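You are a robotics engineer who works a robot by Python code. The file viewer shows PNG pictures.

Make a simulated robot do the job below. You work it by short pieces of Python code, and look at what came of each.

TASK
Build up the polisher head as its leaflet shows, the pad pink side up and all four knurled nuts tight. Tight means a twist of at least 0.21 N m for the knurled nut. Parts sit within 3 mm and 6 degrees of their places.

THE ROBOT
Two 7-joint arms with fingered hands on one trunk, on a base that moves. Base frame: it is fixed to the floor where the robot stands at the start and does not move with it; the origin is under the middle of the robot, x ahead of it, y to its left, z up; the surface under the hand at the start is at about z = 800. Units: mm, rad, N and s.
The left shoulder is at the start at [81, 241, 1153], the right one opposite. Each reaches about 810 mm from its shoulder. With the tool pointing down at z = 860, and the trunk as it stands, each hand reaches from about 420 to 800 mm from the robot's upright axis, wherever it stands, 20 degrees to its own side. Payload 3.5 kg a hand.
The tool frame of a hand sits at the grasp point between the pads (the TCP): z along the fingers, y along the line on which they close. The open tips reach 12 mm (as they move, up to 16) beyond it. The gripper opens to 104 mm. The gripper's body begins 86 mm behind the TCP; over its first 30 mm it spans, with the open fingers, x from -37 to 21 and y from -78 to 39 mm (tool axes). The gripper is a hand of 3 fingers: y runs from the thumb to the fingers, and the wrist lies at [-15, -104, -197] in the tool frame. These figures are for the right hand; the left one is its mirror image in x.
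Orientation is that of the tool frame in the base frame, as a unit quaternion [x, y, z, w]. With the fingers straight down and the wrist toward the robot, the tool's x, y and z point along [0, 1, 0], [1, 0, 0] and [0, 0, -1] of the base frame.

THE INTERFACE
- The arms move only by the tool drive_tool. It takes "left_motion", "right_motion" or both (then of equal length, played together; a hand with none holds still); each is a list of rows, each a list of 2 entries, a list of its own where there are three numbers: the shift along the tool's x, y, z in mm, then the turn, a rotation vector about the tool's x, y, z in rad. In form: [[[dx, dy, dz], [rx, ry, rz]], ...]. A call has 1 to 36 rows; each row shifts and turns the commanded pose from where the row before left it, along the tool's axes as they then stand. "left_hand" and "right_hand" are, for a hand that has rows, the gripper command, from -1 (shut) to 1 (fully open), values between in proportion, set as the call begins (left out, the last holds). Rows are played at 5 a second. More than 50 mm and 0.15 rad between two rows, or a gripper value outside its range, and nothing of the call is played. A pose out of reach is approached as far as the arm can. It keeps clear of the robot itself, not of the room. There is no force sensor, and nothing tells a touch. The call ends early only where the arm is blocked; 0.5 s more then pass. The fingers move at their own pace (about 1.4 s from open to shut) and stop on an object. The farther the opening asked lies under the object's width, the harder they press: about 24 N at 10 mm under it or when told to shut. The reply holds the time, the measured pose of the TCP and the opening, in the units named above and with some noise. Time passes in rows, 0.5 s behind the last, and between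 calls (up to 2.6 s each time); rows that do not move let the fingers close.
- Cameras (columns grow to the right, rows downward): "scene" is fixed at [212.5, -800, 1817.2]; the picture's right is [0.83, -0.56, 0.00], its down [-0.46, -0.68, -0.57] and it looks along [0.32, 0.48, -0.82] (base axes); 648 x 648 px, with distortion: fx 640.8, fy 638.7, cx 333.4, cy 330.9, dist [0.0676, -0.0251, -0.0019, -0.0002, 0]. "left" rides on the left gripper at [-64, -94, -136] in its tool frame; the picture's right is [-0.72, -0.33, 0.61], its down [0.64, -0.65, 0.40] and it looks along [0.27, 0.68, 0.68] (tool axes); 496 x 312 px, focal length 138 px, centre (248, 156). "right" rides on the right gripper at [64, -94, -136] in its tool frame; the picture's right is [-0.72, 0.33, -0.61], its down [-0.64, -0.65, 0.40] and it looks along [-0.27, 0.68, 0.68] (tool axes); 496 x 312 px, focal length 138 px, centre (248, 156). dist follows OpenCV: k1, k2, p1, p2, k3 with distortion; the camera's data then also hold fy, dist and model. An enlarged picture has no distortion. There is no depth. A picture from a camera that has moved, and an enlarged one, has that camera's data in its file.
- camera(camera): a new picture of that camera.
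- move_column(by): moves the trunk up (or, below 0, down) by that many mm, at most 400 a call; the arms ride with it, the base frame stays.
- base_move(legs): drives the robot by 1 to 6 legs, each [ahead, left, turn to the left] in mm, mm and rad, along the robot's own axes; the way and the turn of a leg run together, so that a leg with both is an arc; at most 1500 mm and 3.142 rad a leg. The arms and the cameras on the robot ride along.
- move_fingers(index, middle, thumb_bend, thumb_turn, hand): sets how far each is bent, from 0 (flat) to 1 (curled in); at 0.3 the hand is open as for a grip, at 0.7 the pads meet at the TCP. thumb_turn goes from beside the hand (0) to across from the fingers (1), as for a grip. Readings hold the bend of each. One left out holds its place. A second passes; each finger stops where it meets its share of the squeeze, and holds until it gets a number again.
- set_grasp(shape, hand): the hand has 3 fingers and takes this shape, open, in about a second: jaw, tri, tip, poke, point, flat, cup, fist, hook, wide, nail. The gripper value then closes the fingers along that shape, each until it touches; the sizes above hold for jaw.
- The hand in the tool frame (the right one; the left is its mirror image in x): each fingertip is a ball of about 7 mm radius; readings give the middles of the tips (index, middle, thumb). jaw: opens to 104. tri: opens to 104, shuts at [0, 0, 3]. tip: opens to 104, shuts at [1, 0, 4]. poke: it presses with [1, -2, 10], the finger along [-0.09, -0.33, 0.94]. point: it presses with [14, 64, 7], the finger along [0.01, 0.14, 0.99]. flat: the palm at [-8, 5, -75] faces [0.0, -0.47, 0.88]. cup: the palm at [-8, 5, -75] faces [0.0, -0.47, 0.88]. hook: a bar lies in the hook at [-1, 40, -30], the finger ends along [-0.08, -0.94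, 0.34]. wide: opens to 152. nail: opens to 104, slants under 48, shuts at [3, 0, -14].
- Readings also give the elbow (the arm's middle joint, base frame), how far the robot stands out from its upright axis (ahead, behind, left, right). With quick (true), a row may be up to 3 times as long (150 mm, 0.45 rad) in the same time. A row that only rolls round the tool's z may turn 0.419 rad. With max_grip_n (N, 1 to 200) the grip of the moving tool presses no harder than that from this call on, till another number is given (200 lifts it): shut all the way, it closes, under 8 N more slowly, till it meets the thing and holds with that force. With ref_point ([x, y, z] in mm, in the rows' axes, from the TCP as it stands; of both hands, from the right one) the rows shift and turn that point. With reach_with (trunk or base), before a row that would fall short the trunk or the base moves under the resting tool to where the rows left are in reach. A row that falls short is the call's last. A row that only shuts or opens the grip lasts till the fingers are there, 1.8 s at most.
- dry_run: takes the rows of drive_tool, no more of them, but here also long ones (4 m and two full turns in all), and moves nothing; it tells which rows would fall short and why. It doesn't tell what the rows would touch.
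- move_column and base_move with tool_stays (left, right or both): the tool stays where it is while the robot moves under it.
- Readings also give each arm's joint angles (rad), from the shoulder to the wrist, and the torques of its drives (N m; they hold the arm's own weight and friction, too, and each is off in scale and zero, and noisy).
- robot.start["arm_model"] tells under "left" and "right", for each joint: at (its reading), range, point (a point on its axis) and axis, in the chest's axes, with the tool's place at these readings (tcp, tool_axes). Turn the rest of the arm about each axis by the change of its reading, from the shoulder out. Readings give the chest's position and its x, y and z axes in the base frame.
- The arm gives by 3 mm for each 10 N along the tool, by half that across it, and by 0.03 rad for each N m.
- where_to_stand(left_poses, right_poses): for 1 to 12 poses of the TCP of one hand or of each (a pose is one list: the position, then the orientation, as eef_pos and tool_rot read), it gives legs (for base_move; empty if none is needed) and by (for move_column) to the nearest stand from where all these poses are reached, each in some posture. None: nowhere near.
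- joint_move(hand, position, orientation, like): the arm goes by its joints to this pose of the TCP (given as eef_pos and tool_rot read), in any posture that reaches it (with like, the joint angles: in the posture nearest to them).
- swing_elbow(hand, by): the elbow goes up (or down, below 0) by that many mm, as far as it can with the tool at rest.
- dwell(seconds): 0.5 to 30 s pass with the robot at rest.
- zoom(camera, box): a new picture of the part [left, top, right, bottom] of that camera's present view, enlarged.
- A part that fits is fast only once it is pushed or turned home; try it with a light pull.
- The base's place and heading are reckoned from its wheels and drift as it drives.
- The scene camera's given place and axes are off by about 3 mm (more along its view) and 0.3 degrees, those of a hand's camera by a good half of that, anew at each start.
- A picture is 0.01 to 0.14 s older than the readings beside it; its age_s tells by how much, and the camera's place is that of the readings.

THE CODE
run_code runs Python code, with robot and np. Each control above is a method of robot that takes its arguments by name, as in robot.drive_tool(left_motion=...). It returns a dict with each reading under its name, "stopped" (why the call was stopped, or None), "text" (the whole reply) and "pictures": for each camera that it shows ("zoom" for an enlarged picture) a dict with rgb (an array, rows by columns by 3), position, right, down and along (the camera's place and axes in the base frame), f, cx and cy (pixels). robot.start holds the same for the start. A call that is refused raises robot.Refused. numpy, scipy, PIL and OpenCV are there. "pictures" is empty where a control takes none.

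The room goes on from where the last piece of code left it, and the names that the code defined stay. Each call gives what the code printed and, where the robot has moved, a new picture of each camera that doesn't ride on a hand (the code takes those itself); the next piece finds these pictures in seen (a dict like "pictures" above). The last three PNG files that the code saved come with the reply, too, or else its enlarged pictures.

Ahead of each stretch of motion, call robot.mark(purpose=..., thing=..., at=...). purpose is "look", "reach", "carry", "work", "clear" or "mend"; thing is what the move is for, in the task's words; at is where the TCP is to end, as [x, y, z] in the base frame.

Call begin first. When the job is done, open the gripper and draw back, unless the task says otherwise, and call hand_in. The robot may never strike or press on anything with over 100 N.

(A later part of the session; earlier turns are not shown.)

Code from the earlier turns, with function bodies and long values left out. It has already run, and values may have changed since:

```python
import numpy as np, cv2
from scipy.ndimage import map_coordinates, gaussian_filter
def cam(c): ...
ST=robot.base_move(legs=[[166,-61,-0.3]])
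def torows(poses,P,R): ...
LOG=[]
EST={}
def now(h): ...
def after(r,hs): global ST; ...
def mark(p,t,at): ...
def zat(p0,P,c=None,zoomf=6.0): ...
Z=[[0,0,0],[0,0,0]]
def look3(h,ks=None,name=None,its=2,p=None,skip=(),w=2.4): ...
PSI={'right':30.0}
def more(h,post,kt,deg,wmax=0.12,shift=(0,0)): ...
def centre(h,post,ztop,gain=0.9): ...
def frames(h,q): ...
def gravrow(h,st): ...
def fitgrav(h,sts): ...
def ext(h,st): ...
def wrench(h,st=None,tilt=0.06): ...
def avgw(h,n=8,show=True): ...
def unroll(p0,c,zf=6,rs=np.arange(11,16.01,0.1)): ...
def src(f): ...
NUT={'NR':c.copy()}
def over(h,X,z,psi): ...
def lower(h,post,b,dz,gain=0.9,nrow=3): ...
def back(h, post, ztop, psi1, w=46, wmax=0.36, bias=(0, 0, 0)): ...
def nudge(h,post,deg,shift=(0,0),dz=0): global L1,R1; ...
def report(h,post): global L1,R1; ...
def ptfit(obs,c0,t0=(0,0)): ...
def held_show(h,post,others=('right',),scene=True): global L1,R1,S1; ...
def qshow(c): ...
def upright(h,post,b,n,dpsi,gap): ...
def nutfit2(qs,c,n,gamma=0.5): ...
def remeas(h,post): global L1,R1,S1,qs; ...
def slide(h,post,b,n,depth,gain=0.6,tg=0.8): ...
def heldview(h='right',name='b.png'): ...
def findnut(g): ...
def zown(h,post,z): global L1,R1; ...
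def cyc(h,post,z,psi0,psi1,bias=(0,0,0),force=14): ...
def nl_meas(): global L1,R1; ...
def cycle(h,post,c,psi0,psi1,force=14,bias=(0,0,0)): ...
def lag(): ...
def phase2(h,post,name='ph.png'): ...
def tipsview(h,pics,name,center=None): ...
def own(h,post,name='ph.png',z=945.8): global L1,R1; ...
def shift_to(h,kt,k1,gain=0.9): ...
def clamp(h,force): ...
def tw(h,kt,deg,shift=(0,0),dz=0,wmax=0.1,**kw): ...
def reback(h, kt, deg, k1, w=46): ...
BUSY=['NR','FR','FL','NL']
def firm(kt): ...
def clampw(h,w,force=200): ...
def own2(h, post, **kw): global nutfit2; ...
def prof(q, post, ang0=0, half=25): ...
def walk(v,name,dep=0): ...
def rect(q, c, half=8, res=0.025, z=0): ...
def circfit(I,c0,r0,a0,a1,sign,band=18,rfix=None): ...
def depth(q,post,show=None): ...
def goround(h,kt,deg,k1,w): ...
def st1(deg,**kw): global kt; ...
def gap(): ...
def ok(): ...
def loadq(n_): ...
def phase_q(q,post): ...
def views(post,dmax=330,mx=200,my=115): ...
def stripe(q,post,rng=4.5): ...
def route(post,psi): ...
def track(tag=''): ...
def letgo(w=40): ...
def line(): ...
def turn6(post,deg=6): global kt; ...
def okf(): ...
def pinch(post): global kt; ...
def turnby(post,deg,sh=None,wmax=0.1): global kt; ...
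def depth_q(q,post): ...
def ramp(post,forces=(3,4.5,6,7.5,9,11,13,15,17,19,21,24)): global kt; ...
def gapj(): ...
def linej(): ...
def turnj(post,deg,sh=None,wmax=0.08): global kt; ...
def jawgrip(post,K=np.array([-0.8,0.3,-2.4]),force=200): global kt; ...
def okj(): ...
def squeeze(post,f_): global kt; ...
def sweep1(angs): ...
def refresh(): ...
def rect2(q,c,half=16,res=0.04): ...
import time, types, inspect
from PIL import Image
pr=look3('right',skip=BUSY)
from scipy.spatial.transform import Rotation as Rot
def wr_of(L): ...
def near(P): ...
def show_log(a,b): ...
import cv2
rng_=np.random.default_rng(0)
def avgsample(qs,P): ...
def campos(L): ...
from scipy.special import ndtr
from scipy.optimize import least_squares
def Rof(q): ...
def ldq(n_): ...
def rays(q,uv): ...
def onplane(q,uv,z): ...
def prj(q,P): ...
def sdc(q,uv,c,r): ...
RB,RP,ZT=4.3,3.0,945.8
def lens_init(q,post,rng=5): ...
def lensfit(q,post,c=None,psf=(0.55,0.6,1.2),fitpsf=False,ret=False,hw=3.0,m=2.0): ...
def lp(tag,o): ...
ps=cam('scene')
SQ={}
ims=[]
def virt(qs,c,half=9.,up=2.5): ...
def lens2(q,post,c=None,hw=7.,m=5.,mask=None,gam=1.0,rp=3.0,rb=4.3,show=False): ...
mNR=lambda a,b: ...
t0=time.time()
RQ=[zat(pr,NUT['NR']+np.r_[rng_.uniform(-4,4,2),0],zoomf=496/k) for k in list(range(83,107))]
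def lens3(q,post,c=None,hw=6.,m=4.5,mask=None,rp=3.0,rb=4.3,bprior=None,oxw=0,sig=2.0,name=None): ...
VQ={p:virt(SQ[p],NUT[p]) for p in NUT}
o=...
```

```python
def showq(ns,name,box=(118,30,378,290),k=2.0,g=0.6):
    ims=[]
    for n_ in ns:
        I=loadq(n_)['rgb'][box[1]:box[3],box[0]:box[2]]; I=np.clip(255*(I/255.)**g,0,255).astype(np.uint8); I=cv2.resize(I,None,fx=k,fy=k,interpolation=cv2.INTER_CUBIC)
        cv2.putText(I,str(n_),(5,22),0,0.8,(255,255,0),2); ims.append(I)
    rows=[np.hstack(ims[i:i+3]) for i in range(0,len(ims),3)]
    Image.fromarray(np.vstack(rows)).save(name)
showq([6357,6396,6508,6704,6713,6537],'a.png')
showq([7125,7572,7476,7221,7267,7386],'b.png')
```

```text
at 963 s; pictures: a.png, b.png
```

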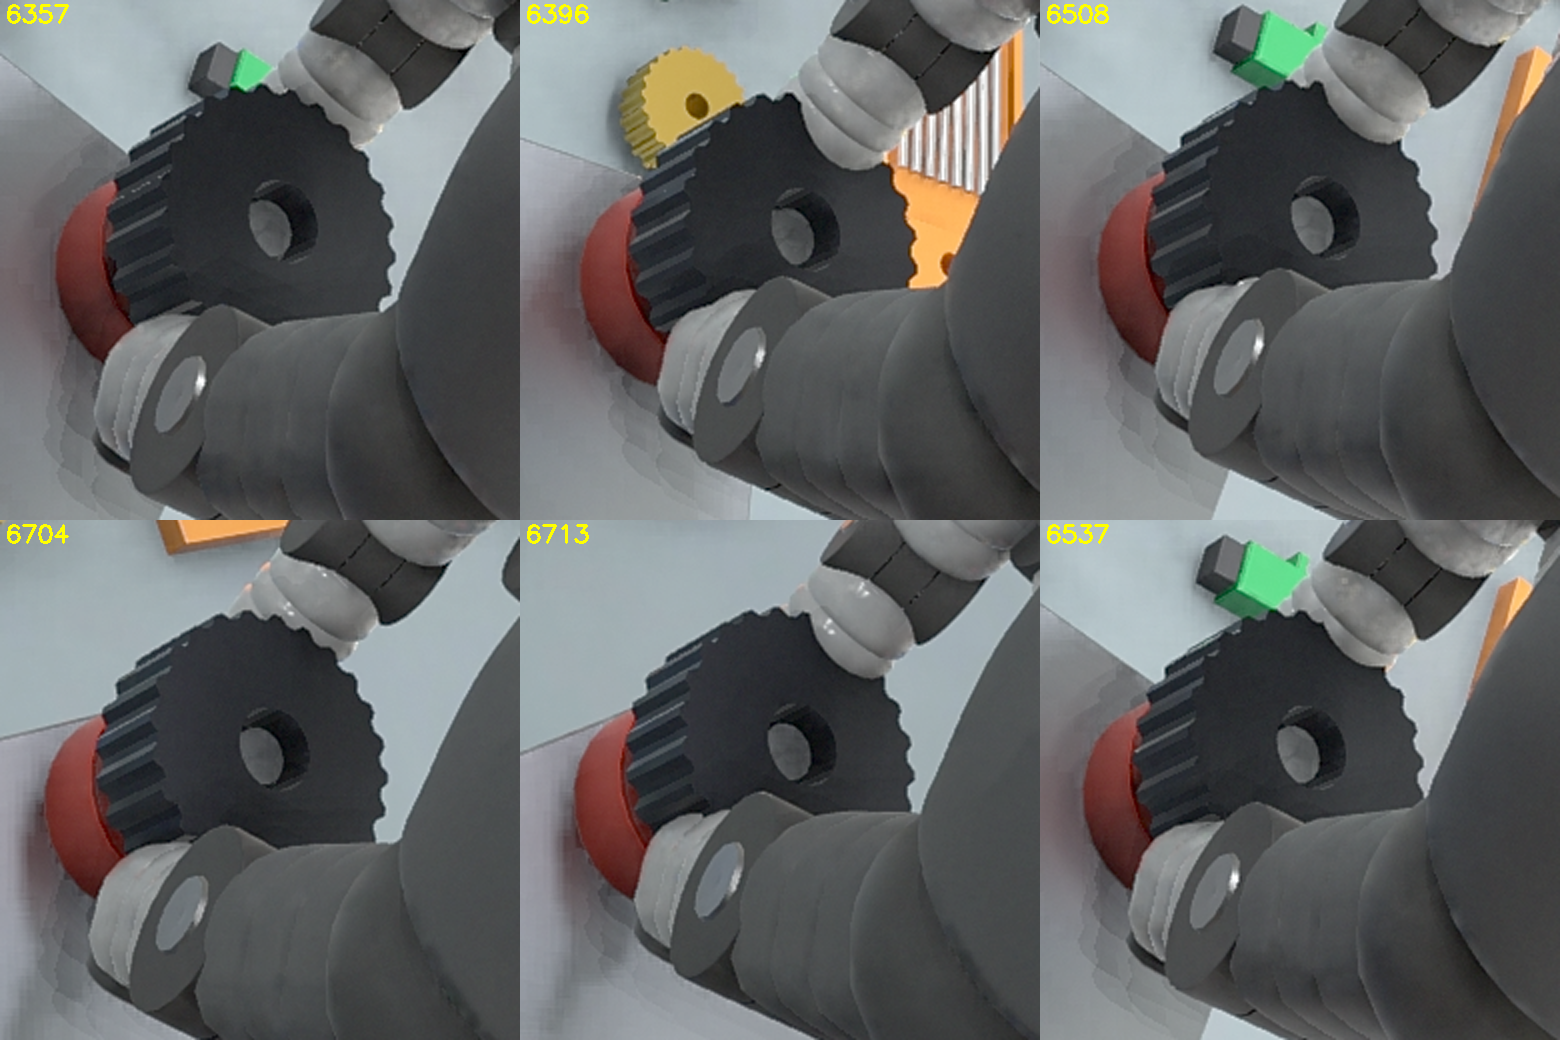

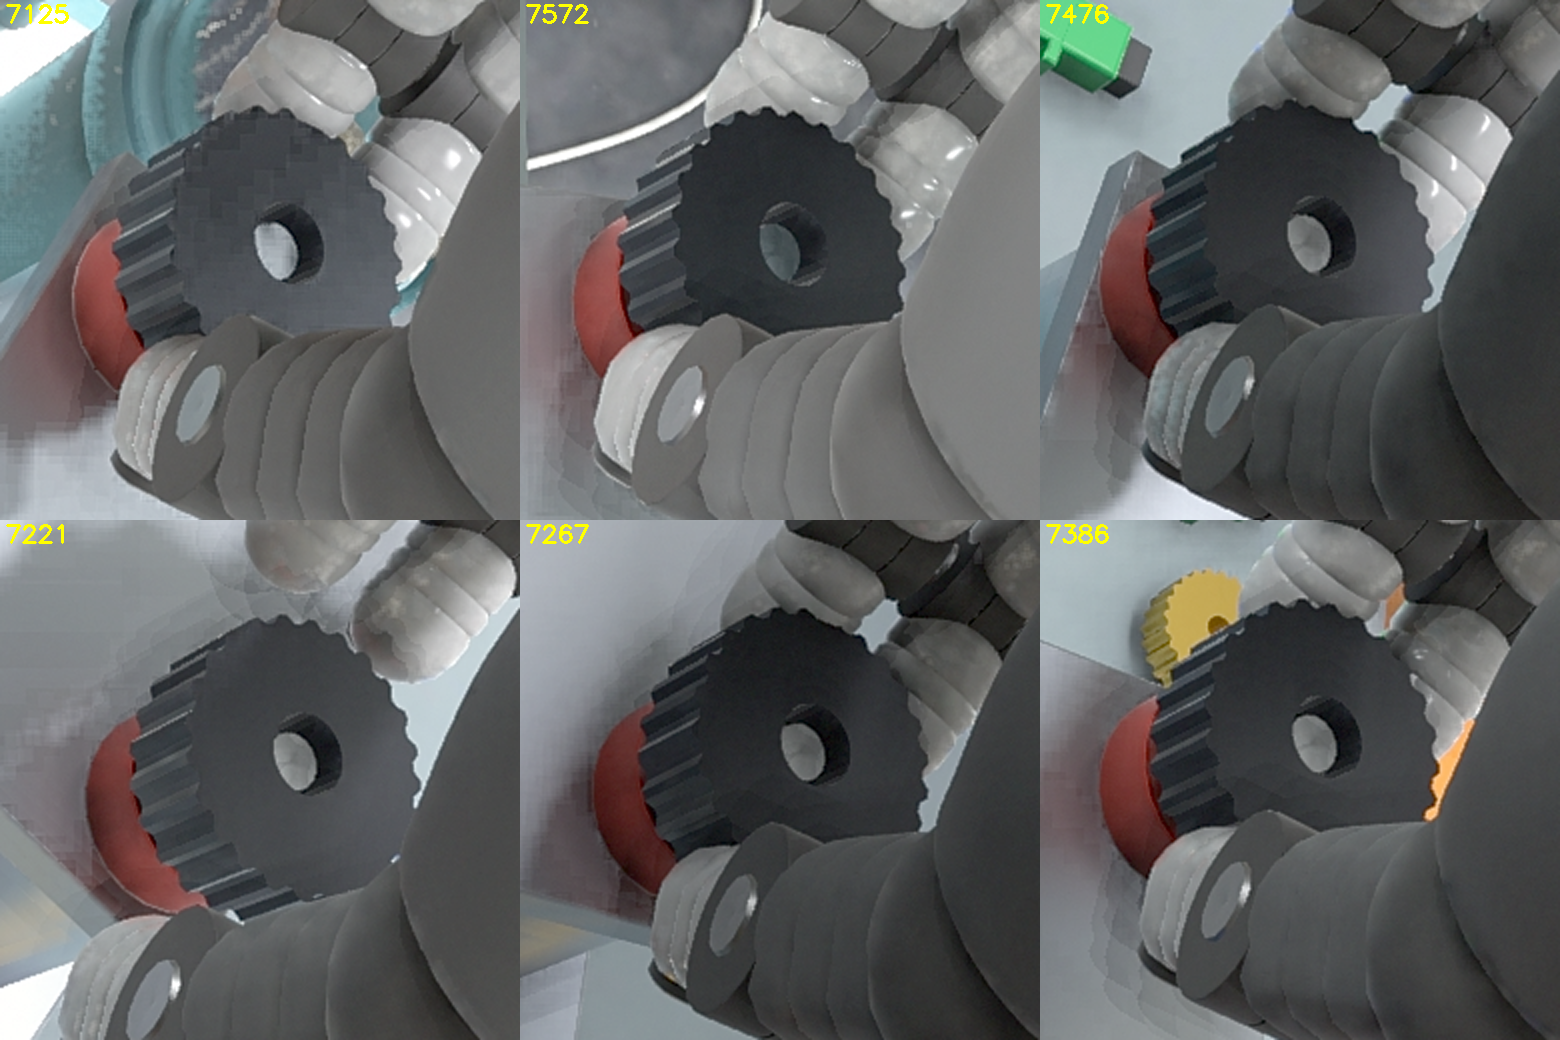

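```python
print([ (L['clock'],near(L['right_eef_pos'])) for i,L in enumerate(LOG) if i>0 and near(L['right_eef_pos'])!=near(LOG[i-1]['right_eef_pos']) and L['clock']>300])
show_log(600,765)
```

```text
[(360.7, 'FR'), (433.5, 'NR'), (526.8, 'NL'), (627.8, 'FL'), (826.2, 'NL'), (858.1, 'NR'), (899.9, 'FR'), (924.3, 'FL'), (937.3, 'NL'), (955.8, 'NR')]
600.1 NL jaw z942.0 y27 w10.8 I6,12.9,4.8 M-12,11.6,5.0 T-2,-18.7,3.3 F-2,-2,-2 T0.11
600.6 NL jaw z942.0 y27 w10.8 I6,12.9,4.8 M-12,11.6,5.0 T-2,-18.7,3.3 F-2,-2,-1 T0.10
601.1 NL jaw z941.8 y27 w10.8 I6,12.9,4.8 M-11,10.2,4.6 T-1,-17.1,2.8 F-2,-0,2 T-0.08
601.6 NL jaw z941.8 y27 w10.8 I6,12.9,4.8 M-11,10.2,4.6 T-1,-17.1,2.8 F-2,-1,1 T0.01
604.8 NL jaw z944.8 y69 w45.1 I6,30.0,3.6 M-11,30.7,3.9 T0,-30.8,3.8 F0,-1,-1 T0.10
608.6 NL jaw z943.5 y70 w19.3 I8,17.4,3.8 M-11,15.1,2.8 T-0,-18.5,4.0 F-0,3,-2 T0.02
609.7 NL jaw z944.0 y58 w18.2 I7,15.2,4.3 M-10,14.5,3.1 T-3,-18.6,3.6 F-2,1,-1 T0.22
610.8 NL jaw z943.9 y46 w18.2 I7,16.2,4.1 M-10,14.5,3.1 T-3,-18.8,3.2 F1,2,-1 T0.28
611.8 NL jaw z944.7 y35 w16.5 I6,12.4,3.3 M-12,11.9,3.1 T-0,-15.8,1.9 F3,3,1 T0.27
615.0 NL jaw z942.9 y60 w46.4 I6,29.7,4.6 M-11,30.2,3.2 T-0,-31.1,2.1 F0,1,0 T0.07
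617.2 NL jaw z943.3 y60 w21.3 I5,16.5,3.7 M-11,16.7,3.8 T0,-17.9,3.1 F-0,-3,-1 T0.08
618.4 NL jaw z943.6 y44 w16.3 I6,13.1,3.0 M-11,14.0,3.3 T-2,-15.1,2.0 F-4,2,-3 T0.24
620.9 NL jaw z944.8 y66 w46.7 I6,29.8,3.8 M-10,30.7,4.3 T-1,-30.9,1.8 F-0,-2,-2 T0.13
622.7 NL jaw z944.7 y66 w22.5 I6,16.0,2.8 M-11,14.6,3.5 T0,-17.7,2.1 F-1,0,-0 T-0.02
624.0 NL jaw z944.4 y42 w14.8 I8,9.9,3.4 M-10,10.5,3.1 T-2,-14.7,1.8 F-5,2,1 T0.05
627.8 FL jaw z949.4 y61 w46.7 I6,30.2,4.4 M-11,29.8,4.3 T-0,-31.4,3.0 F0,-1,-1 T0.04
631.3 FL jaw z948.2 y61 w9.3 I7,12.0,5.1 M-11,8.0,4.7 T2,-19.5,4.1 F-0,1,9 T-0.09
634.5 FL jaw z944.3 y61 w45.6 I6,30.1,3.7 M-11,29.7,4.1 T-0,-30.9,3.3 F0,-1,-2 T-0.09
636.1 FL jaw z945.8 y61 w11.5 I6,12.3,3.9 M-12,9.6,4.6 T1,-16.2,3.2 F-1,1,8 T-0.12
640.1 FL jaw z941.0 y75 w45.1 I7,29.6,4.3 M-11,30.0,3.9 T0,-30.8,3.7 F0,-0,-1 T-0.07
641.9 FL jaw z947.9 y74 w7.6 I7,11.1,4.4 M-11,12.0,4.7 T2,-20.1,4.5 F-3,-5,11 T-0.13
650.6 FL jaw z943.3 y75 w38.0 I5,26.7,4.2 M-12,27.6,3.9 T-0,-27.4,3.5 F-0,0,-0 T-0.00
652.2 FL jaw z946.0 y75 w20.8 I6,14.0,3.5 M-11,15.0,3.2 T2,-16.3,1.6 F-3,-1,2 T-0.08
653.7 FL jaw z943.2 y61 w18.7 I6,18.2,4.3 M-12,17.5,4.4 T0,-18.6,2.5 F-2,-0,3 T-0.05
655.4 FL jaw z943.4 y61 w18.5 I6,18.2,4.3 M-12,17.5,4.4 T1,-18.5,3.4 F-1,-1,2 T-0.05
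656.0 FL jaw z943.4 y61 w18.5 I6,18.2,4.3 M-12,17.5,4.4 T1,-18.5,3.4 F-1,-0,3 T-0.09
656.5 FL jaw z943.3 y61 w18.5 I6,18.2,4.3 M-12,17.5,4.4 T1,-18.5,3.4 F-1,-1,2 T-0.05
657.1 FL jaw z943.4 y61 w18.5 I6,18.2,4.3 M-12,17.5,4.4 T1,-18.5,3.4 F-1,0,3 T-0.07
659.1 FL jaw z942.7 y47 w18.3 I6,17.7,2.5 M-11,16.4,4.2 T-0,-19.3,4.2 F2,-1,1 T0.04
662.7 FL jaw z942.0 y33 w18.1 I5,17.2,4.4 M-11,16.4,4.2 T1,-19.8,4.1 F-2,0,2 T-0.11
664.0 FL jaw z941.9 y33 w18.1 I5,17.2,4.4 M-11,16.4,4.2 T1,-19.8,4.1 F-2,-1,0 T-0.04
664.6 FL jaw z941.7 y33 w18.4 I5,17.2,4.4 M-11,16.4,4.2 T1,-19.8,4.1 F-2,1,4 T-0.11
665.1 FL jaw z941.7 y33 w18.2 I5,17.2,4.4 M-11,16.4,4.2 T1,-19.8,4.1 F-2,-0,2 T-0.03
665.7 FL jaw z941.7 y33 w18.2 I5,17.2,4.4 M-11,16.4,4.2 T1,-19.8,4.1 F-2,0,3 T-0.06
666.3 FL jaw z941.6 y33 w18.0 I5,17.2,4.4 M-11,16.4,4.2 T1,-19.8,4.1 F-1,-0,2 T-0.04
666.9 FL jaw z941.6 y33 w18.0 I5,17.2,4.4 M-11,16.4,4.2 T1,-19.8,4.1 F-2,-0,2 T-0.11
668.1 FL jaw z942.5 y23 w17.9 I5,17.2,4.4 M-11,16.4,4.2 T1,-19.8,4.1 F-2,-0,1 T-0.07
670.0 FL jaw z941.9 y13 w17.7 I5,17.2,4.4 M-11,16.4,4.2 T1,-19.8,4.1 F-1,1,2 T-0.09
671.2 FL jaw z941.6 y13 w18.5 I6,14.8,3.4 M-12,14.2,3.1 T1,-14.6,2.9 F-4,4,2 T-0.07
672.6 FL jaw z941.4 y3 w18.2 I6,16.6,4.4 M-11,16.6,2.9 T-1,-16.7,3.1 F1,2,2 T0.02
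673.8 FL jaw z941.4 y-8 w18.7 I6,15.8,2.4 M-11,14.6,3.2 T-2,-16.6,2.5 F3,3,3 T0.07
675.0 FL jaw z942.8 y-17 w15.2 I7,15.7,4.2 M-11,16.4,4.0 T-3,-16.8,3.8 F3,2,4 T0.04
676.7 FL jaw z941.9 y-17 w14.6 I6,15.1,4.6 M-12,14.9,3.9 T-1,-16.9,3.4 F4,2,3 T0.05
678.2 FL jaw z942.4 y-27 w14.2 I6,14.2,4.6 M-11,13.9,3.6 T-2,-17.0,3.5 F4,1,4 T0.04
679.4 FL jaw z943.9 y-37 w14.4 I6,15.1,4.3 M-12,15.2,4.2 T-5,-18.2,2.8 F3,-1,7 T0.09
684.1 FL jaw z944.4 y-37 w12.8 I6,14.4,4.5 M-12,13.8,4.0 T-5,-16.7,3.3 F3,-0,8 T0.03
684.7 FL jaw z944.1 y-37 w13.2 I6,14.4,4.5 M-11,15.2,5.1 T-5,-18.1,3.1 F3,-1,7 T0.06
685.3 FL jaw z945.4 y-37 w11.9 I7,13.3,4.2 M-11,12.9,4.4 T-5,-16.5,2.7 F3,-1,8 T0.05
685.9 FL jaw z945.1 y-37 w13.6 I8,15.4,4.2 M-12,14.8,3.9 T-5,-17.3,2.7 F2,-1,7 T0.02
687.8 FL jaw z940.9 y-37 w40.5 I6,28.6,3.5 M-11,28.7,4.5 T0,-30.3,3.6 F0,-0,-0 T0.06
696.3 FL jaw z943.0 y100 w22.7 I6,18.5,3.7 M-11,17.5,3.4 T2,-21.1,3.2 F-1,1,-0 T-0.02
699.1 FL jaw z946.6 y100 w17.0 I6,13.3,3.2 M-11,13.0,3.8 T6,-15.5,2.9 F-4,1,9 T-0.04
702.7 FL jaw z939.4 y100 w33.0 I6,23.3,4.3 M-11,22.9,4.7 T1,-23.7,3.2 F0,-1,-1 T-0.07
704.0 FL jaw z944.3 y100 w18.0 I8,16.0,3.5 M-12,9.7,2.4 T-4,-12.4,1.1 F6,4,10 T-0.08
708.9 FL jaw z942.1 y100 w13.8 I6,16.2,3.8 M-10,14.8,3.7 T-4,-19.8,4.6 F4,-1,5 T0.00
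709.5 FL jaw z941.9 y100 w13.7 I6,16.2,3.8 M-10,14.8,3.7 T-4,-19.8,4.6 F4,-1,4 T0.04
710.1 FL jaw z941.9 y100 w13.7 I6,16.2,3.8 M-10,14.8,3.7 T-4,-19.8,4.6 F4,-1,4 T0.09
713.4 FL jaw z941.9 y100 w13.7 I6,16.2,3.8 M-10,14.8,3.7 T-4,-19.8,4.6 F4,-1,4 T0.08
714.0 FL jaw z941.9 y100 w13.7 I6,16.2,3.8 M-10,14.8,3.7 T-4,-19.8,4.6 F4,-1,4 T0.08
714.6 FL jaw z941.9 y100 w13.7 I6,16.2,3.8 M-10,14.8,3.7 T-4,-19.8,4.6 F4,-1,4 T0.08
715.2 FL jaw z941.9 y100 w13.7 I6,16.2,3.8 M-10,14.8,3.7 T-4,-19.8,4.6 F4,-1,4 T0.06
715.8 FL jaw z941.9 y100 w13.7 I6,16.2,3.8 M-10,14.8,3.7 T-4,-19.8,4.6 F4,-1,4 T0.08
716.4 FL jaw z941.9 y100 w13.7 I6,16.2,3.8 M-10,14.8,3.7 T-4,-19.8,4.6 F4,-1,4 T0.06
717.0 FL jaw z941.9 y100 w13.7 I6,16.2,3.8 M-10,14.8,3.7 T-4,-19.8,4.6 F4,-1,4 T0.09
717.6 FL jaw z941.9 y100 w13.7 I6,16.2,3.8 M-10,14.8,3.7 T-4,-19.8,4.6 F4,-1,4 T0.04
723.5 FL jaw z943.9 y90 w13.5 I7,15.6,4.8 M-12,14.0,4.6 T-3,-17.5,3.8 F-1,3,9 T0.05
726.5 FL jaw z944.0 y80 w13.6 I7,15.1,3.8 M-12,14.0,4.6 T-0,-17.7,4.5 F-7,4,9 T0.01
764.4 FL jaw z940.9 y80 w31.5 I6,24.8,3.7 M-10,23.9,3.5 T0,-25.3,3.3 F-0,-0,-0 T-0.02
at 963 s; pictures: none, as the robot has not moved
```

```python
track('before')
kt=own2('right','NR',name='ph0.png'); print(kt)
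mark('work','knurled nut',now('right')[0])
rows=[Z]+[[[0,0,0.02],[0,0,a]] for a in (0.16,0.155)]
print(robot.dry_run(right_motion=rows)['text'][:200])
r=robot.drive_tool(right_motion=rows,right_hand=-1,max_grip_n=19,ref_point=[-0.9,0.4,0.]); after(r,0); EST.pop('right',None); PSI['right']-=18
print(r['stopped']); linej(); good=okj()
if not good: letgo(42); print('SLID: opened')
kt=own2('right','NR',name='ph1.png'); track('after')
```

```text
left tcp [638.1  36.7 984.4] read [638.7  36.7 985.7] yaw -85.4
before 963.0 NL 7.4(2.9,50) NR 5.5(2.7,28) FR -1.3(1.4,45) FL 1.4(1.4,50)
right tcp [ 417.3 -320.6  943.3] read [ 417.  -320.9  942.7] yaw 101.5
 t 963.0 cmd 102 yaw 101.50 read 101.36 kt [-1.4  1.  -2.5] w [ 0.04  0.65  0.62 -0.11] phase 4.6 (0.17) radial [28.9 29.8 31.2] thumb [ -0.5 -30.2   2.8] width 43.3
[-1.36285856  1.01458743 -2.4591329 ]
every row is in reach
right fingertips at the last pose, as now bent (base frame): [[414.0, -292.0, 939.0], [431.0, -294.0, 939.0], [413.0, -351.0, 940.0]]
None
   t 965.1 gap 9.1 w 11.0 [[7.5, 14.1, 4.9], [-11.1, 6.3, 1.5], [-2.0, -13.9, 2.3]] F [11.    0.82 14.12  0.21] yaw 83.12 z 947.5
SLID: opened
right tcp [ 416.2 -320.2  943.3] read [ 416.7 -320.4  942.3] yaw 83.3
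 t 966.5 cmd 84 yaw 83.30 read 83.23 kt [-2.   1.4 -2.5] w [ 0.07  0.43  0.28 -0.05] phase -2.2 (0.22) radial [29.1 28.8 31.3] thumb [ -0.8 -29.9   2.9] width 41.3
left tcp [638.1  36.9 984.5] read [638.4  36.5 983.5] yaw -85.4
after 966.5 NL 7.4(2.9,50) NR 0.2(0.3,21) FR -1.3(1.3,45) FL 0.3(1.2,50)
at 967 s; pictures: scene, ph0.png, ph1.png
```

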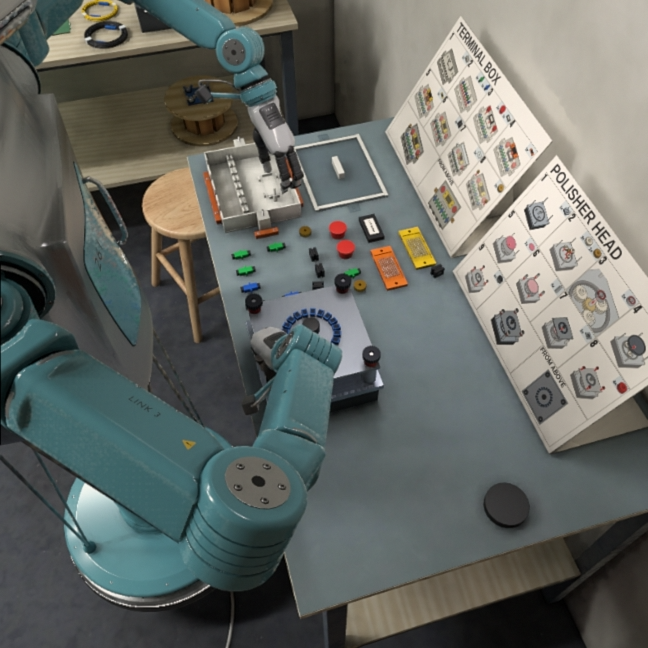

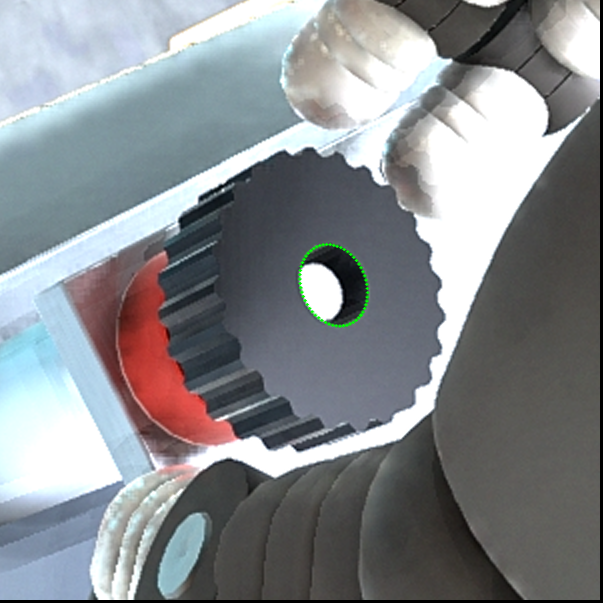

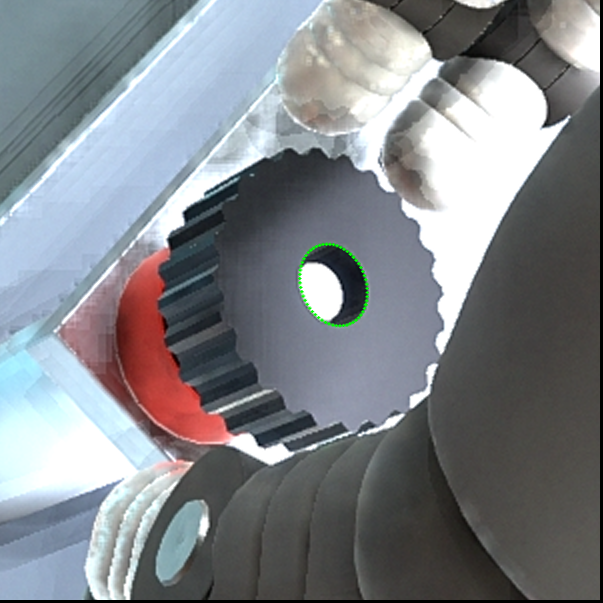

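```python
def dither(h,post,n=48,k0=83,k1=112):
    p=look3(h,skip=BUSY); return [zat(p,NUT[post]+np.r_[rng_.uniform(-5,5,2),0],zoomf=496/(k0+(i*7)%(k1-k0))) for i in range(n)]
RQ2=dither('right','NR',n=72); RQ2.sort(key=lambda q:-q['f'])
for nm,sub in (('all',RQ2),('a',RQ2[::3]),('b',RQ2[1::3]),('c',RQ2[2::3])):
    Vq=virt(sub,NUT['NR']); lp('lens3 '+nm,lens3(Vq,'NR',sig=1.4))
V1=virt(RQ,NUT['NR']); V2=virt(RQ2,NUT['NR'])
Image.fromarray(np.hstack([cv2.resize(np.clip(255*(np.clip(v_['rgb'][:280,:280],0,255)/255)**0.6,0,255).astype(np.uint8),None,fx=2.5,fy=2.5,interpolation=cv2.INTER_CUBIC) for v_ in (V1,V2)])).save('a.png')
Image.fromarray(np.zeros((8,8,3),np.uint8)).save('b.png')
```

```text
right tcp [ 416.3 -320.3  943.3] read [ 416.7 -320.4  942.3] yaw 83.3
lens3 all d 2.719±0.008 ox -0.023 b 1.13 b2 0.90 el 49.3 az 49 rms 4.0 [249.  68.  35.  19.  11.]
lens3 a d 2.728±0.009 ox -0.012 b 1.12 b2 0.89 el 49.3 az 49 rms 4.3 [248.  68.  35.  19.  11.]
lens3 b d 2.719±0.008 ox -0.033 b 1.14 b2 0.89 el 49.3 az 49 rms 4.1 [249.  69.  36.  19.  10.]
lens3 c d 2.710±0.009 ox -0.026 b 1.11 b2 0.93 el 49.3 az 49 rms 4.5 [249.  66.  36.  19.  11.]
at 967 s; pictures: a.png, b.png
```

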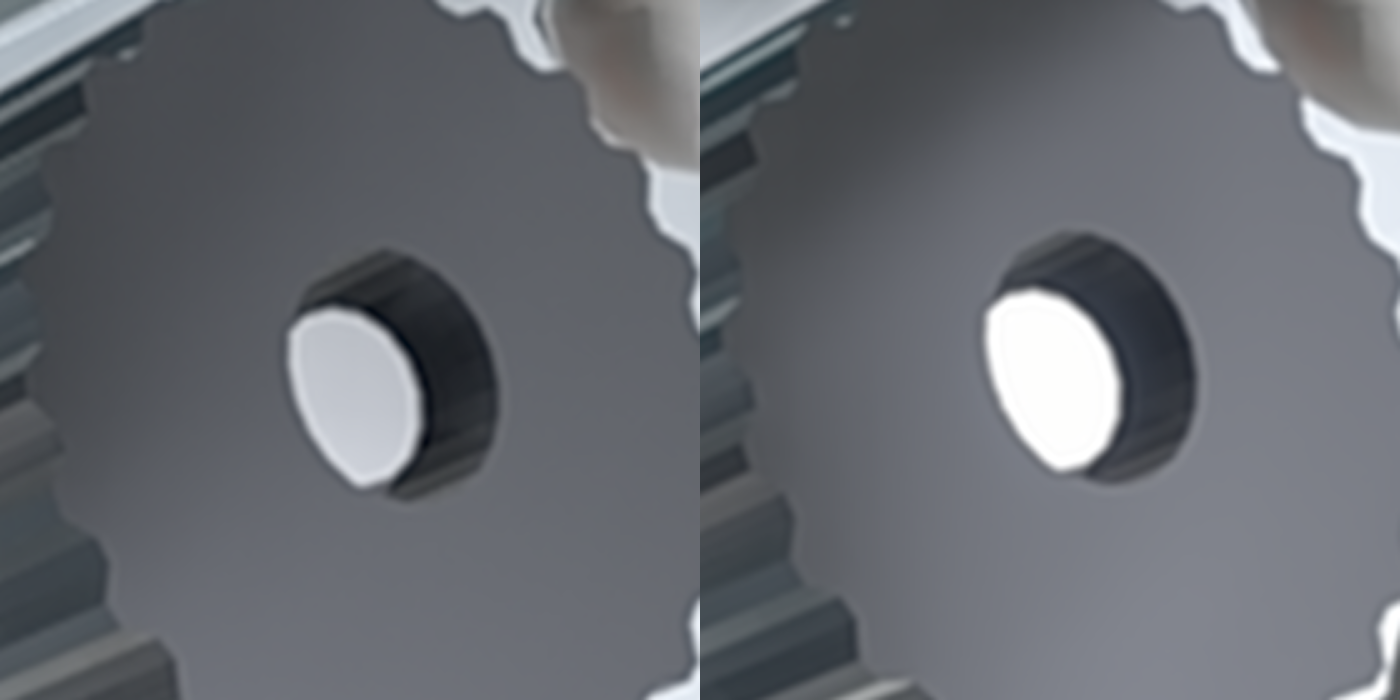

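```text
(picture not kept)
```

```python
import scipy.ndimage as ndi
def rim(Vq,c,r0,angs,w=0.55):
    G=Vq['rgb'].astype(float).mean(2); rr=np.linspace(-w,w,45); out=[]; con=[]
    for a in angs:
        uv=prj(Vq,c+np.c_[(r0+rr)*np.cos(a),(r0+rr)*np.sin(a),0*rr]); g=map_coordinates(G,[uv[:,1],uv[:,0]],order=3,mode='nearest'); dg=np.gradient(g); sgn=np.sign(g[-5:].mean()-g[:5].mean()); dg=np.clip(dg*sgn,0,None)**2
        out.append((dg*rr).sum()/dg.sum()); con.append(abs(g[-5:].mean()-g[:5].mean()))
    return np.array(out),np.array(con)
def harm(angs,dr,wt,Ns):
    B0=np.c_[np.ones(len(angs)),np.cos(angs),np.sin(angs),np.cos(2*angs),np.sin(2*angs),np.cos(3*angs),np.sin(3*angs),np.cos(4*angs),np.sin(4*angs)]; o=[]
    for N in Ns:
        B=np.c_[B0,np.cos(N*angs),np.sin(N*angs)]; co=np.linalg.lstsq(B*wt[:,None],dr*wt,rcond=1e-4)[0]; o.append((N,np.hypot(*co[-2:]),np.degrees(np.arctan2(co[-1],co[-2]))/N))
    return o
def plotl(curves,name,H=200,Wd=1200,sc=1500):
    I=np.full((H*len(curves),Wd,3),255,np.uint8)
    for k,(a,y) in enumerate(curves):
        for t in range(-180,361,15): x=int((t+60)/300*Wd); cv2.line(I,(x,k*H),(x,k*H+H),(220,220,220),1); cv2.putText(I,str(t),(x+2,k*H+12),0,0.35,(0,0,0),1)
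        cv2.polylines(I,[np.c_[(np.degrees(a)+60)/300*Wd,k*H+H/2-sc*(y-np.median(y))].astype(np.int32)],False,(200,0,0),1)
    Image.fromarray(I).save(name)
cur=[]
for Vq in (V1,V2):
    o=lens3(Vq,'NR',sig=1.4); c=o['c']; a0=np.radians(o['az'])
    for nm,cc_,r0,angs in (('bore far',c,4.3,a0+np.radians(np.arange(-65,65,0.5))),('bore near',c,4.3,a0+np.radians(np.arange(145,215,0.5))),('post',c-[0,0,o['d']],3.0,a0+np.radians(np.arange(-95,95,0.5)))):
        dr,con=rim(Vq,cc_,r0,angs); hs=harm(angs,dr,np.ones(len(angs)),range(10,66)); hs.sort(key=lambda t:-t[1]); print(nm,[(N,round(A,4),round(p,1)) for N,A,p in hs[:5]]); cur.append((angs-(np.pi if nm=='bore near' else 0),dr))
plotl(cur,'a.png')
```

```text
bore far [(25, np.float64(0.0156), np.float64(2.2)), (24, np.float64(0.0123), np.float64(-0.7)), (26, np.float64(0.011), np.float64(4.8)), (18, np.float64(0.0101), np.float64(-3.2)), (19, np.float64(0.0077), np.float64(0.5))]
bore near [(24, np.float64(0.0104), np.float64(-0.9)), (23, np.float64(0.0103), np.float64(4.0)), (25, np.float64(0.01), np.float64(-5.3)), (22, np.float64(0.0095), np.float64(-7.0)), (26, np.float64(0.0087), np.float64(4.5))]
post [(16, np.float64(0.0155), np.float64(6.2)), (17, np.float64(0.0121), np.float64(9.6)), (15, np.float64(0.0078), np.float64(3.1)), (14, np.float64(0.004), np.float64(7.1)), (13, np.float64(0.0038), np.float64(4.5))]
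bore far [(25, np.float64(0.0118), np.float64(-5.6)), (26, np.float64(0.0097), np.float64(-3.3)), (24, np.float64(0.0093), np.float64(6.9)), (23, np.float64(0.0046), np.float64(4.7)), (27, np.float64(0.0046), np.float64(-1.2))]
bore near [(10, np.float64(0.0089), np.float64(3.9)), (25, np.float64(0.0087), np.float64(1.6)), (26, np.float64(0.0083), np.float64(-3.3)), (24, np.float64(0.0081), np.float64(6.8)), (27, np.float64(0.0073), np.float64(5.6))]
post [(16, np.float64(0.0188), np.float64(5.4)), (17, np.float64(0.0141), np.float64(8.1)), (15, np.float64(0.009), np.float64(2.6)), (13, np.float64(0.0077), np.float64(7.6)), (12, np.float64(0.0041), np.float64(1.2))]
at 967 s; pictures: a.png
```

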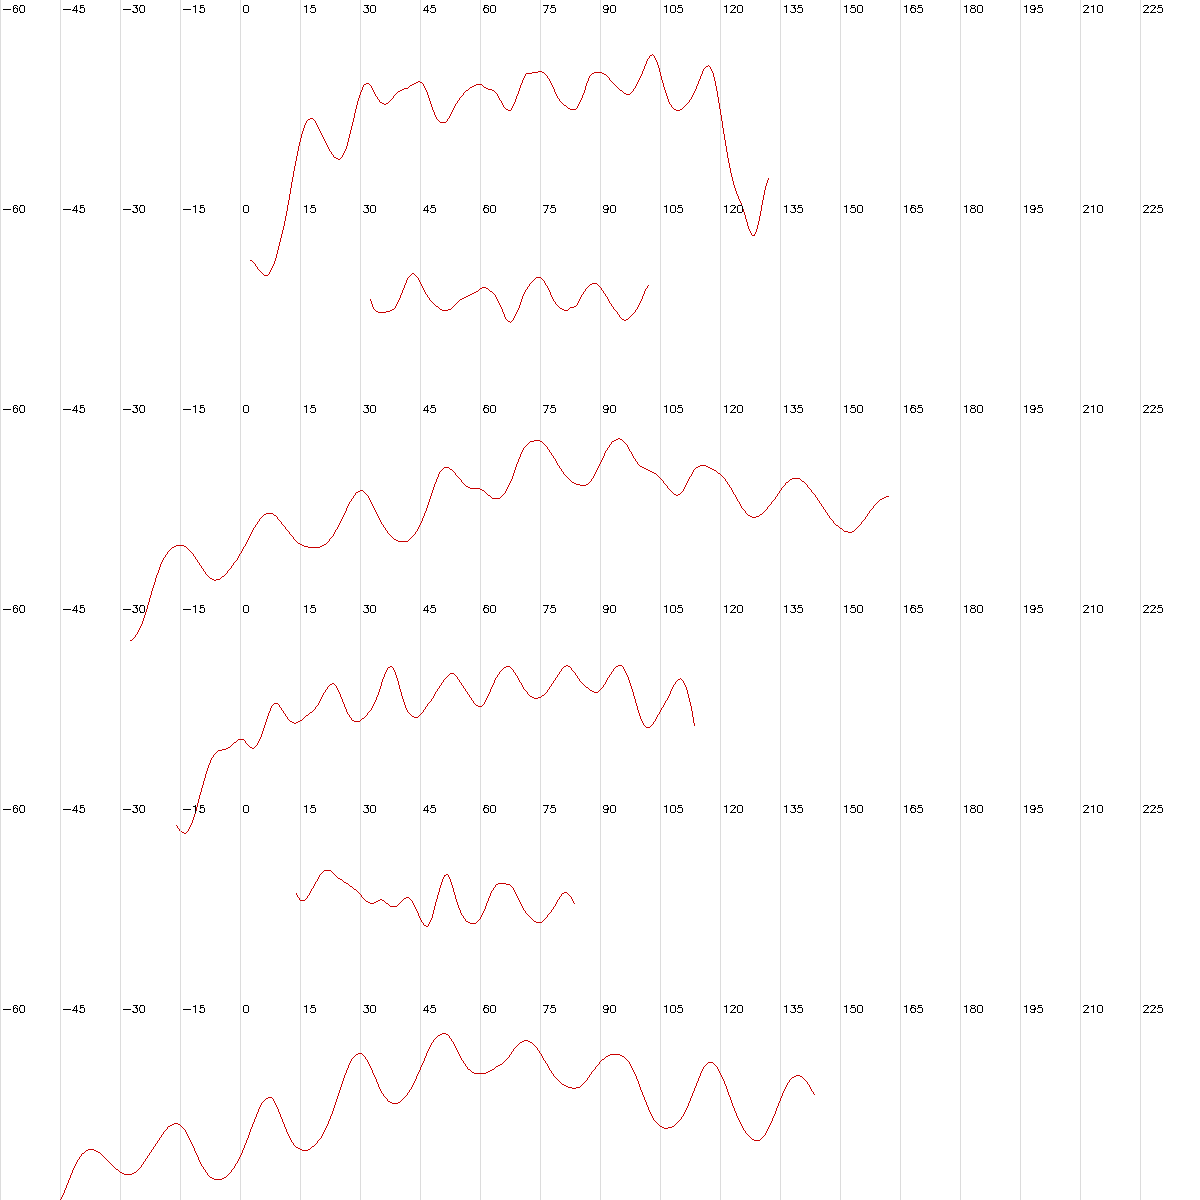

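```python
def windback(deg,k1,w=None):
    P,R=now('right'); top=P+R@kt; ang=-np.radians(deg)
    n=max(int(np.ceil(abs(ang)/0.145))+1,2); wv=np.ones(n); wv[0]=wv[-1]=0.5; ps=[]
    for x in np.cumsum(wv)/wv.sum():
        Rk=R@Rot.from_rotvec([0,0,ang*x]).as_matrix(); ps.append((top-Rk@(kt+(np.array(k1)-kt)*x),Rk))
    mark('work','knurled nut',ps[-1][0]); kw={} if w is None else dict(right_hand=-1+2*w/104)
    r=robot.drive_tool(right_motion=torows(ps,P,R),**kw); after(r,0); EST.pop('right',None); PSI['right']+=deg; print(r['stopped'])
print(kt,PSI)
windback(55,(-2.2,0.3,-3.0)); kt=own2('right','NR',name='ph0.png')
```

```text
[-1.98358708  1.3697149  -2.52171799] {'right': 84, 'left': -85}
None
right tcp [ 419.3 -323.3  941.3] read [ 416.5 -322.1  941.9] yaw 138.6
 t 969.0 cmd 139 yaw 138.56 read 138.01 kt [-1.5  2.5 -4.5] w [ 0.33  0.34  0.83 -0.05] phase -2.1 (0.11) radial [27.9 27.5 31.6] thumb [ -0.5 -29.1   3. ] width 41.7
at 969 s; pictures: scene, ph0.png
```

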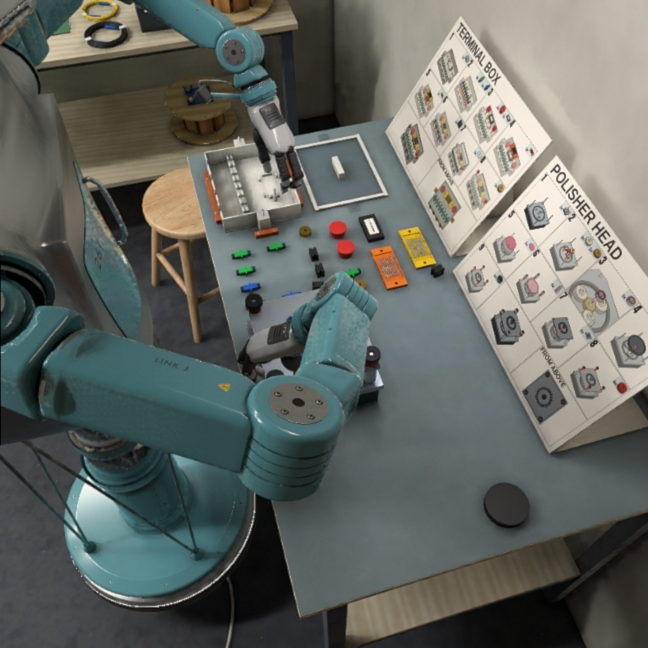

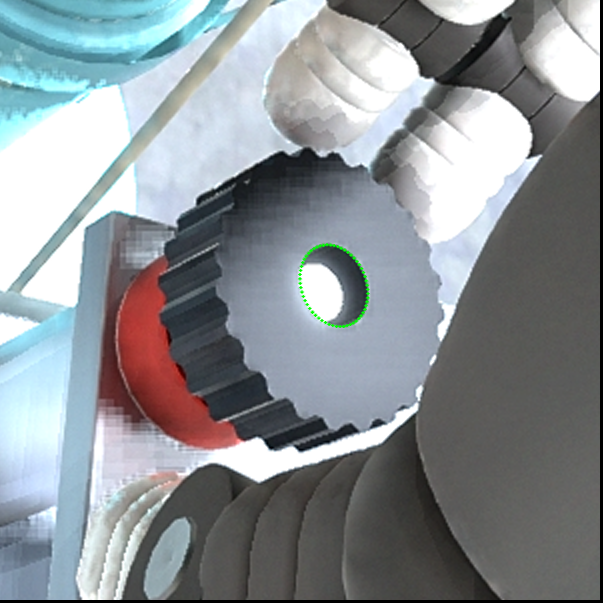

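```python
def flyrows(angs,kcmd,err0,want):
    top=np.array(kcmd,float); P=np.zeros(3); R=np.eye(3); rows=[]; tot=sum(angs); s=0
    for a in angs:
        s+=a; Rk=Rot.from_rotvec([0,0,s]).as_matrix(); Pk=top-Rk@(np.array(want)-np.array(err0)*(1-s/tot)); rows.append([(R.T@(Pk-P)).round(3).tolist(),[0,0,float(a)]]); P,R=Pk,Rk
    return rows
kcmd=np.array([-2.2,0.3,-3.0]); rows=flyrows([0.10,0.29,0.32,0.25],kcmd,0.9*(kt-kcmd),(-2.2,0.5,-3.2)); print(rows)
t=robot.dry_run(right_motion=rows)['text']; print(t[:120]); assert 'short' not in t
mark('work','knurled nut',now('right')[0])
r=robot.drive_tool(right_motion=rows,right_hand=-1,max_grip_n=24); after(r,0); EST.pop('right',None); PSI['right']-=55
print(r['stopped']); linej(); good=okj()
if not good: letgo(42); print('SLID: opened')
kt=own2('right','NR',name='ph1.png'); track('after')
```

```text
[[[0.392, 1.804, -1.047], [0, 0, 0.1]], [[-0.471, 0.116, 0.42], [0, 0, 0.29]], [[-0.318, 0.094, 0.464], [0, 0, 0.32]], [[-0.099, 0.055, 0.362], [0, 0, 0.25]]]
every row is in reach
right fingertips at the last pose, as now bent (base frame): [[413.0, -290.0, 938.0], [430.0, -293
None
   t 970.5 gap 19.4 w 19.2 [[5.8, 17.4, 3.6], [-10.6, 15.7, 4.3], [-3.4, -17.9, 3.2]] F [2.57 0.24 1.1  0.04] yaw 83.23 z 940.1
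right tcp [ 416.3 -321.   941.4] read [ 415.5 -321.3  940.1] yaw 83.4
 t 970.5 cmd 84 yaw 83.43 read 83.23 kt [-1.5  1.7 -4.4] w [2.57 0.24 1.1  0.04] phase -3.5 (0.18) radial [17.3 16.7 19.7] thumb [ -3.4 -17.9   3.2] width 19.2
left tcp [638.2  37.1 984.3] read [638.5  36.5 983.1] yaw -85.4
after 970.5 NL 7.1(2.8,50) NR 3.8(0.3,21) FR -1.0(1.3,45) FL -0.2(1.5,50)
at 970 s; pictures: scene, ph1.png
```

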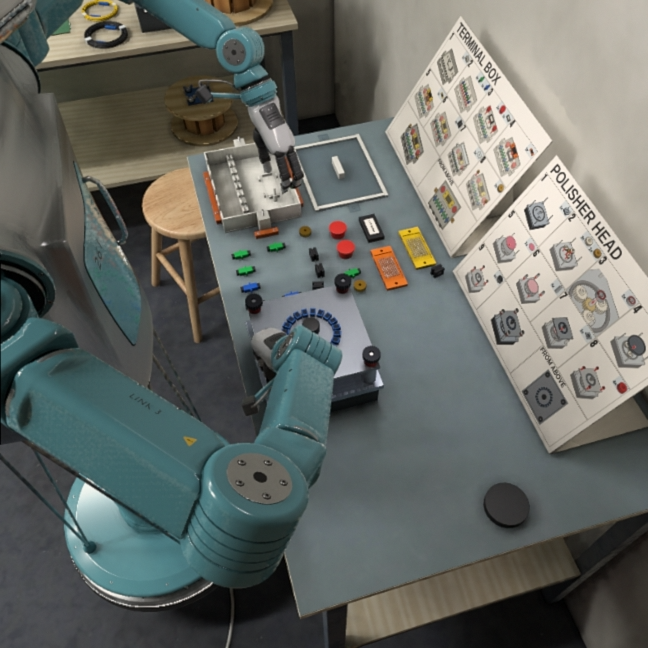

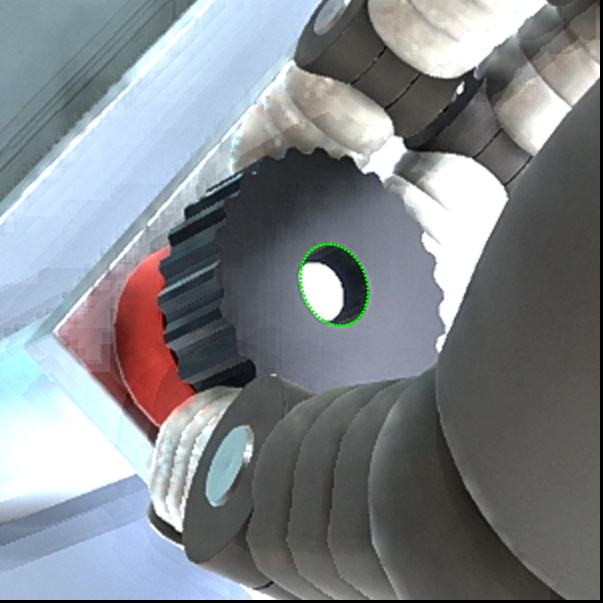

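```python
RQ3=dither('right','NR',n=72); RQ3.sort(key=lambda q:-q['f'])
for nm,sub in (('all',RQ3),('a',RQ3[::3]),('b',RQ3[1::3]),('c',RQ3[2::3])):
    Vq=virt(sub,NUT['NR']); lp('lens3 '+nm,lens3(Vq,'NR',sig=1.4))
print(ST['clock'])
Image.fromarray(np.zeros((8,8,3),np.uint8)).save('b.png')
```

```text
right tcp [ 416.4 -320.9  941.3] read [ 415.5 -321.3  940.1] yaw 83.4
lens3 all d 2.657±0.008 ox -0.021 b 1.04 b2 0.95 el 48.7 az 49 rms 4.2 [249.  67.  35.  19.  11.]
lens3 a d 2.674±0.009 ox -0.005 b 1.12 b2 0.94 el 48.7 az 49 rms 4.3 [250.  68.  35.  19.  10.]
lens3 b d 2.647±0.009 ox -0.024 b 0.98 b2 0.97 el 48.7 az 49 rms 4.6 [249.  68.  35.  19.  11.]
lens3 c d 2.652±0.009 ox -0.033 b 1.02 b2 0.94 el 48.7 az 49 rms 4.8 [249.  65.  34.  19.  11.]
970.5
at 970 s; pictures: b.png
```

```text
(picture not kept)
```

```python
good=turnj('NR',12,wmax=0.11)
```

```text
t 971.6 gap 9.2 w 12.4 [[9.1, 12.9, 4.5], [-10.0, 9.2, 1.7], [-4.4, -13.2, 2.0]] F [5.89 2.4  3.21 0.16] yaw 71.25 z 941.6
SLID: opened
right tcp [ 416.  -318.2  942.1] read [ 416.5 -319.8  941.2] yaw 71.4
 t 973.1 cmd 72 yaw 71.44 read 71.47 kt [-2.   1.2 -3.7] w [-0.04  0.38  0.97 -0.  ] phase 5.6 (0.17) radial [27.8 29.8 31.7] thumb [  0.4 -30.4   4.2] width 42.4
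at 973 s; pictures: scene, ph0.png
```

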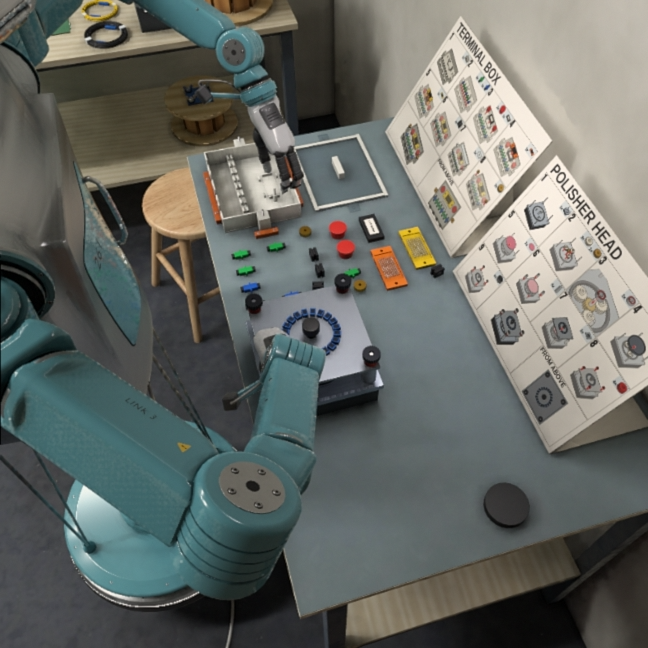

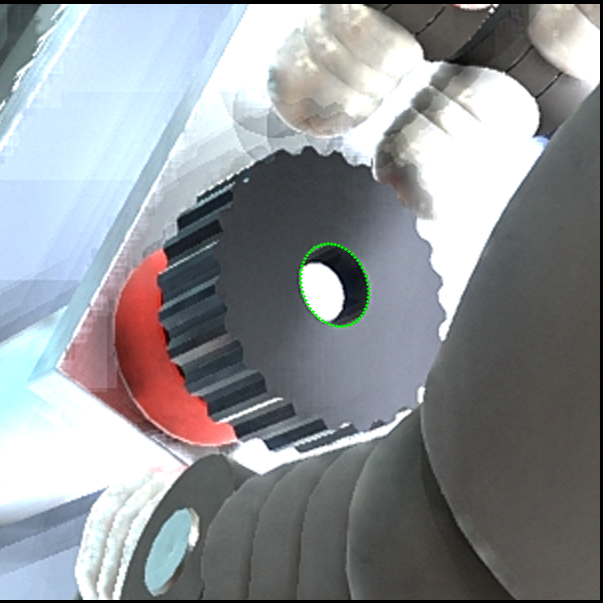

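```python
track('now')
RQ4=dither('right','NR',n=72); RQ4.sort(key=lambda q:-q['f'])
for nm,sub in (('all',RQ4),('a',RQ4[::3]),('b',RQ4[1::3]),('c',RQ4[2::3])):
    Vq=virt(sub,NUT['NR']); lp('lens3 '+nm,lens3(Vq,'NR',sig=1.4))
ims=[]
for S_ in (RQ,RQ2,RQ3,RQ4):
    Vq=virt(S_,NUT['NR'],half=19); c=lens3(virt(S_,NUT['NR']),'NR',sig=1.4)['c']; d=c-Vq['position']; u=np.r_[d[:2]/np.linalg.norm(d[:2]),0]; v=np.cross(u,[0,0,1.]); g=np.arange(-17,17,0.05); A,B=np.meshgrid(g,-g)
    uv=prj(Vq,c+A.reshape(-1,1)*v+B.reshape(-1,1)*u); I=cv2.remap(Vq['rgb'].astype(np.float32),uv[:,0].reshape(A.shape).astype(np.float32),uv[:,1].reshape(A.shape).astype(np.float32),cv2.INTER_CUBIC); ims.append(np.clip(255*(np.clip(I,0,255)/255)**0.6,0,255).astype(np.uint8))
Image.fromarray(np.vstack([np.hstack(ims[:2]),np.hstack(ims[2:])])).save('a.png')
```

```text
left tcp [638.   36.5 984.1] read [638.3  36.5 983.3] yaw -85.4
now 973.1 NL -7.4(2.9,50) NR -0.8(4.5,4) FR -1.0(1.2,45) FL 0.2(1.0,50)
right tcp [ 416.  -318.3  942. ] read [ 416.5 -319.8  941.2] yaw 71.4
lens3 all d 2.620±0.012 ox -0.057 b 0.76 b2 1.05 el 49.0 az 37 rms 6.1 [217.  44.  31.  21.  16.]
lens3 a d 2.629±0.012 ox -0.059 b 0.77 b2 1.02 el 49.0 az 37 rms 6.0 [216.  46.  32.  21.  16.]
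lens3 b d 2.614±0.013 ox -0.062 b 0.74 b2 1.05 el 49.0 az 37 rms 6.4 [217.  44.  31.  21.  16.]
lens3 c d 2.618±0.012 ox -0.051 b 0.76 b2 1.08 el 49.0 az 37 rms 6.2 [218.  45.  31.  21.  15.]
at 973 s; pictures: a.png
```

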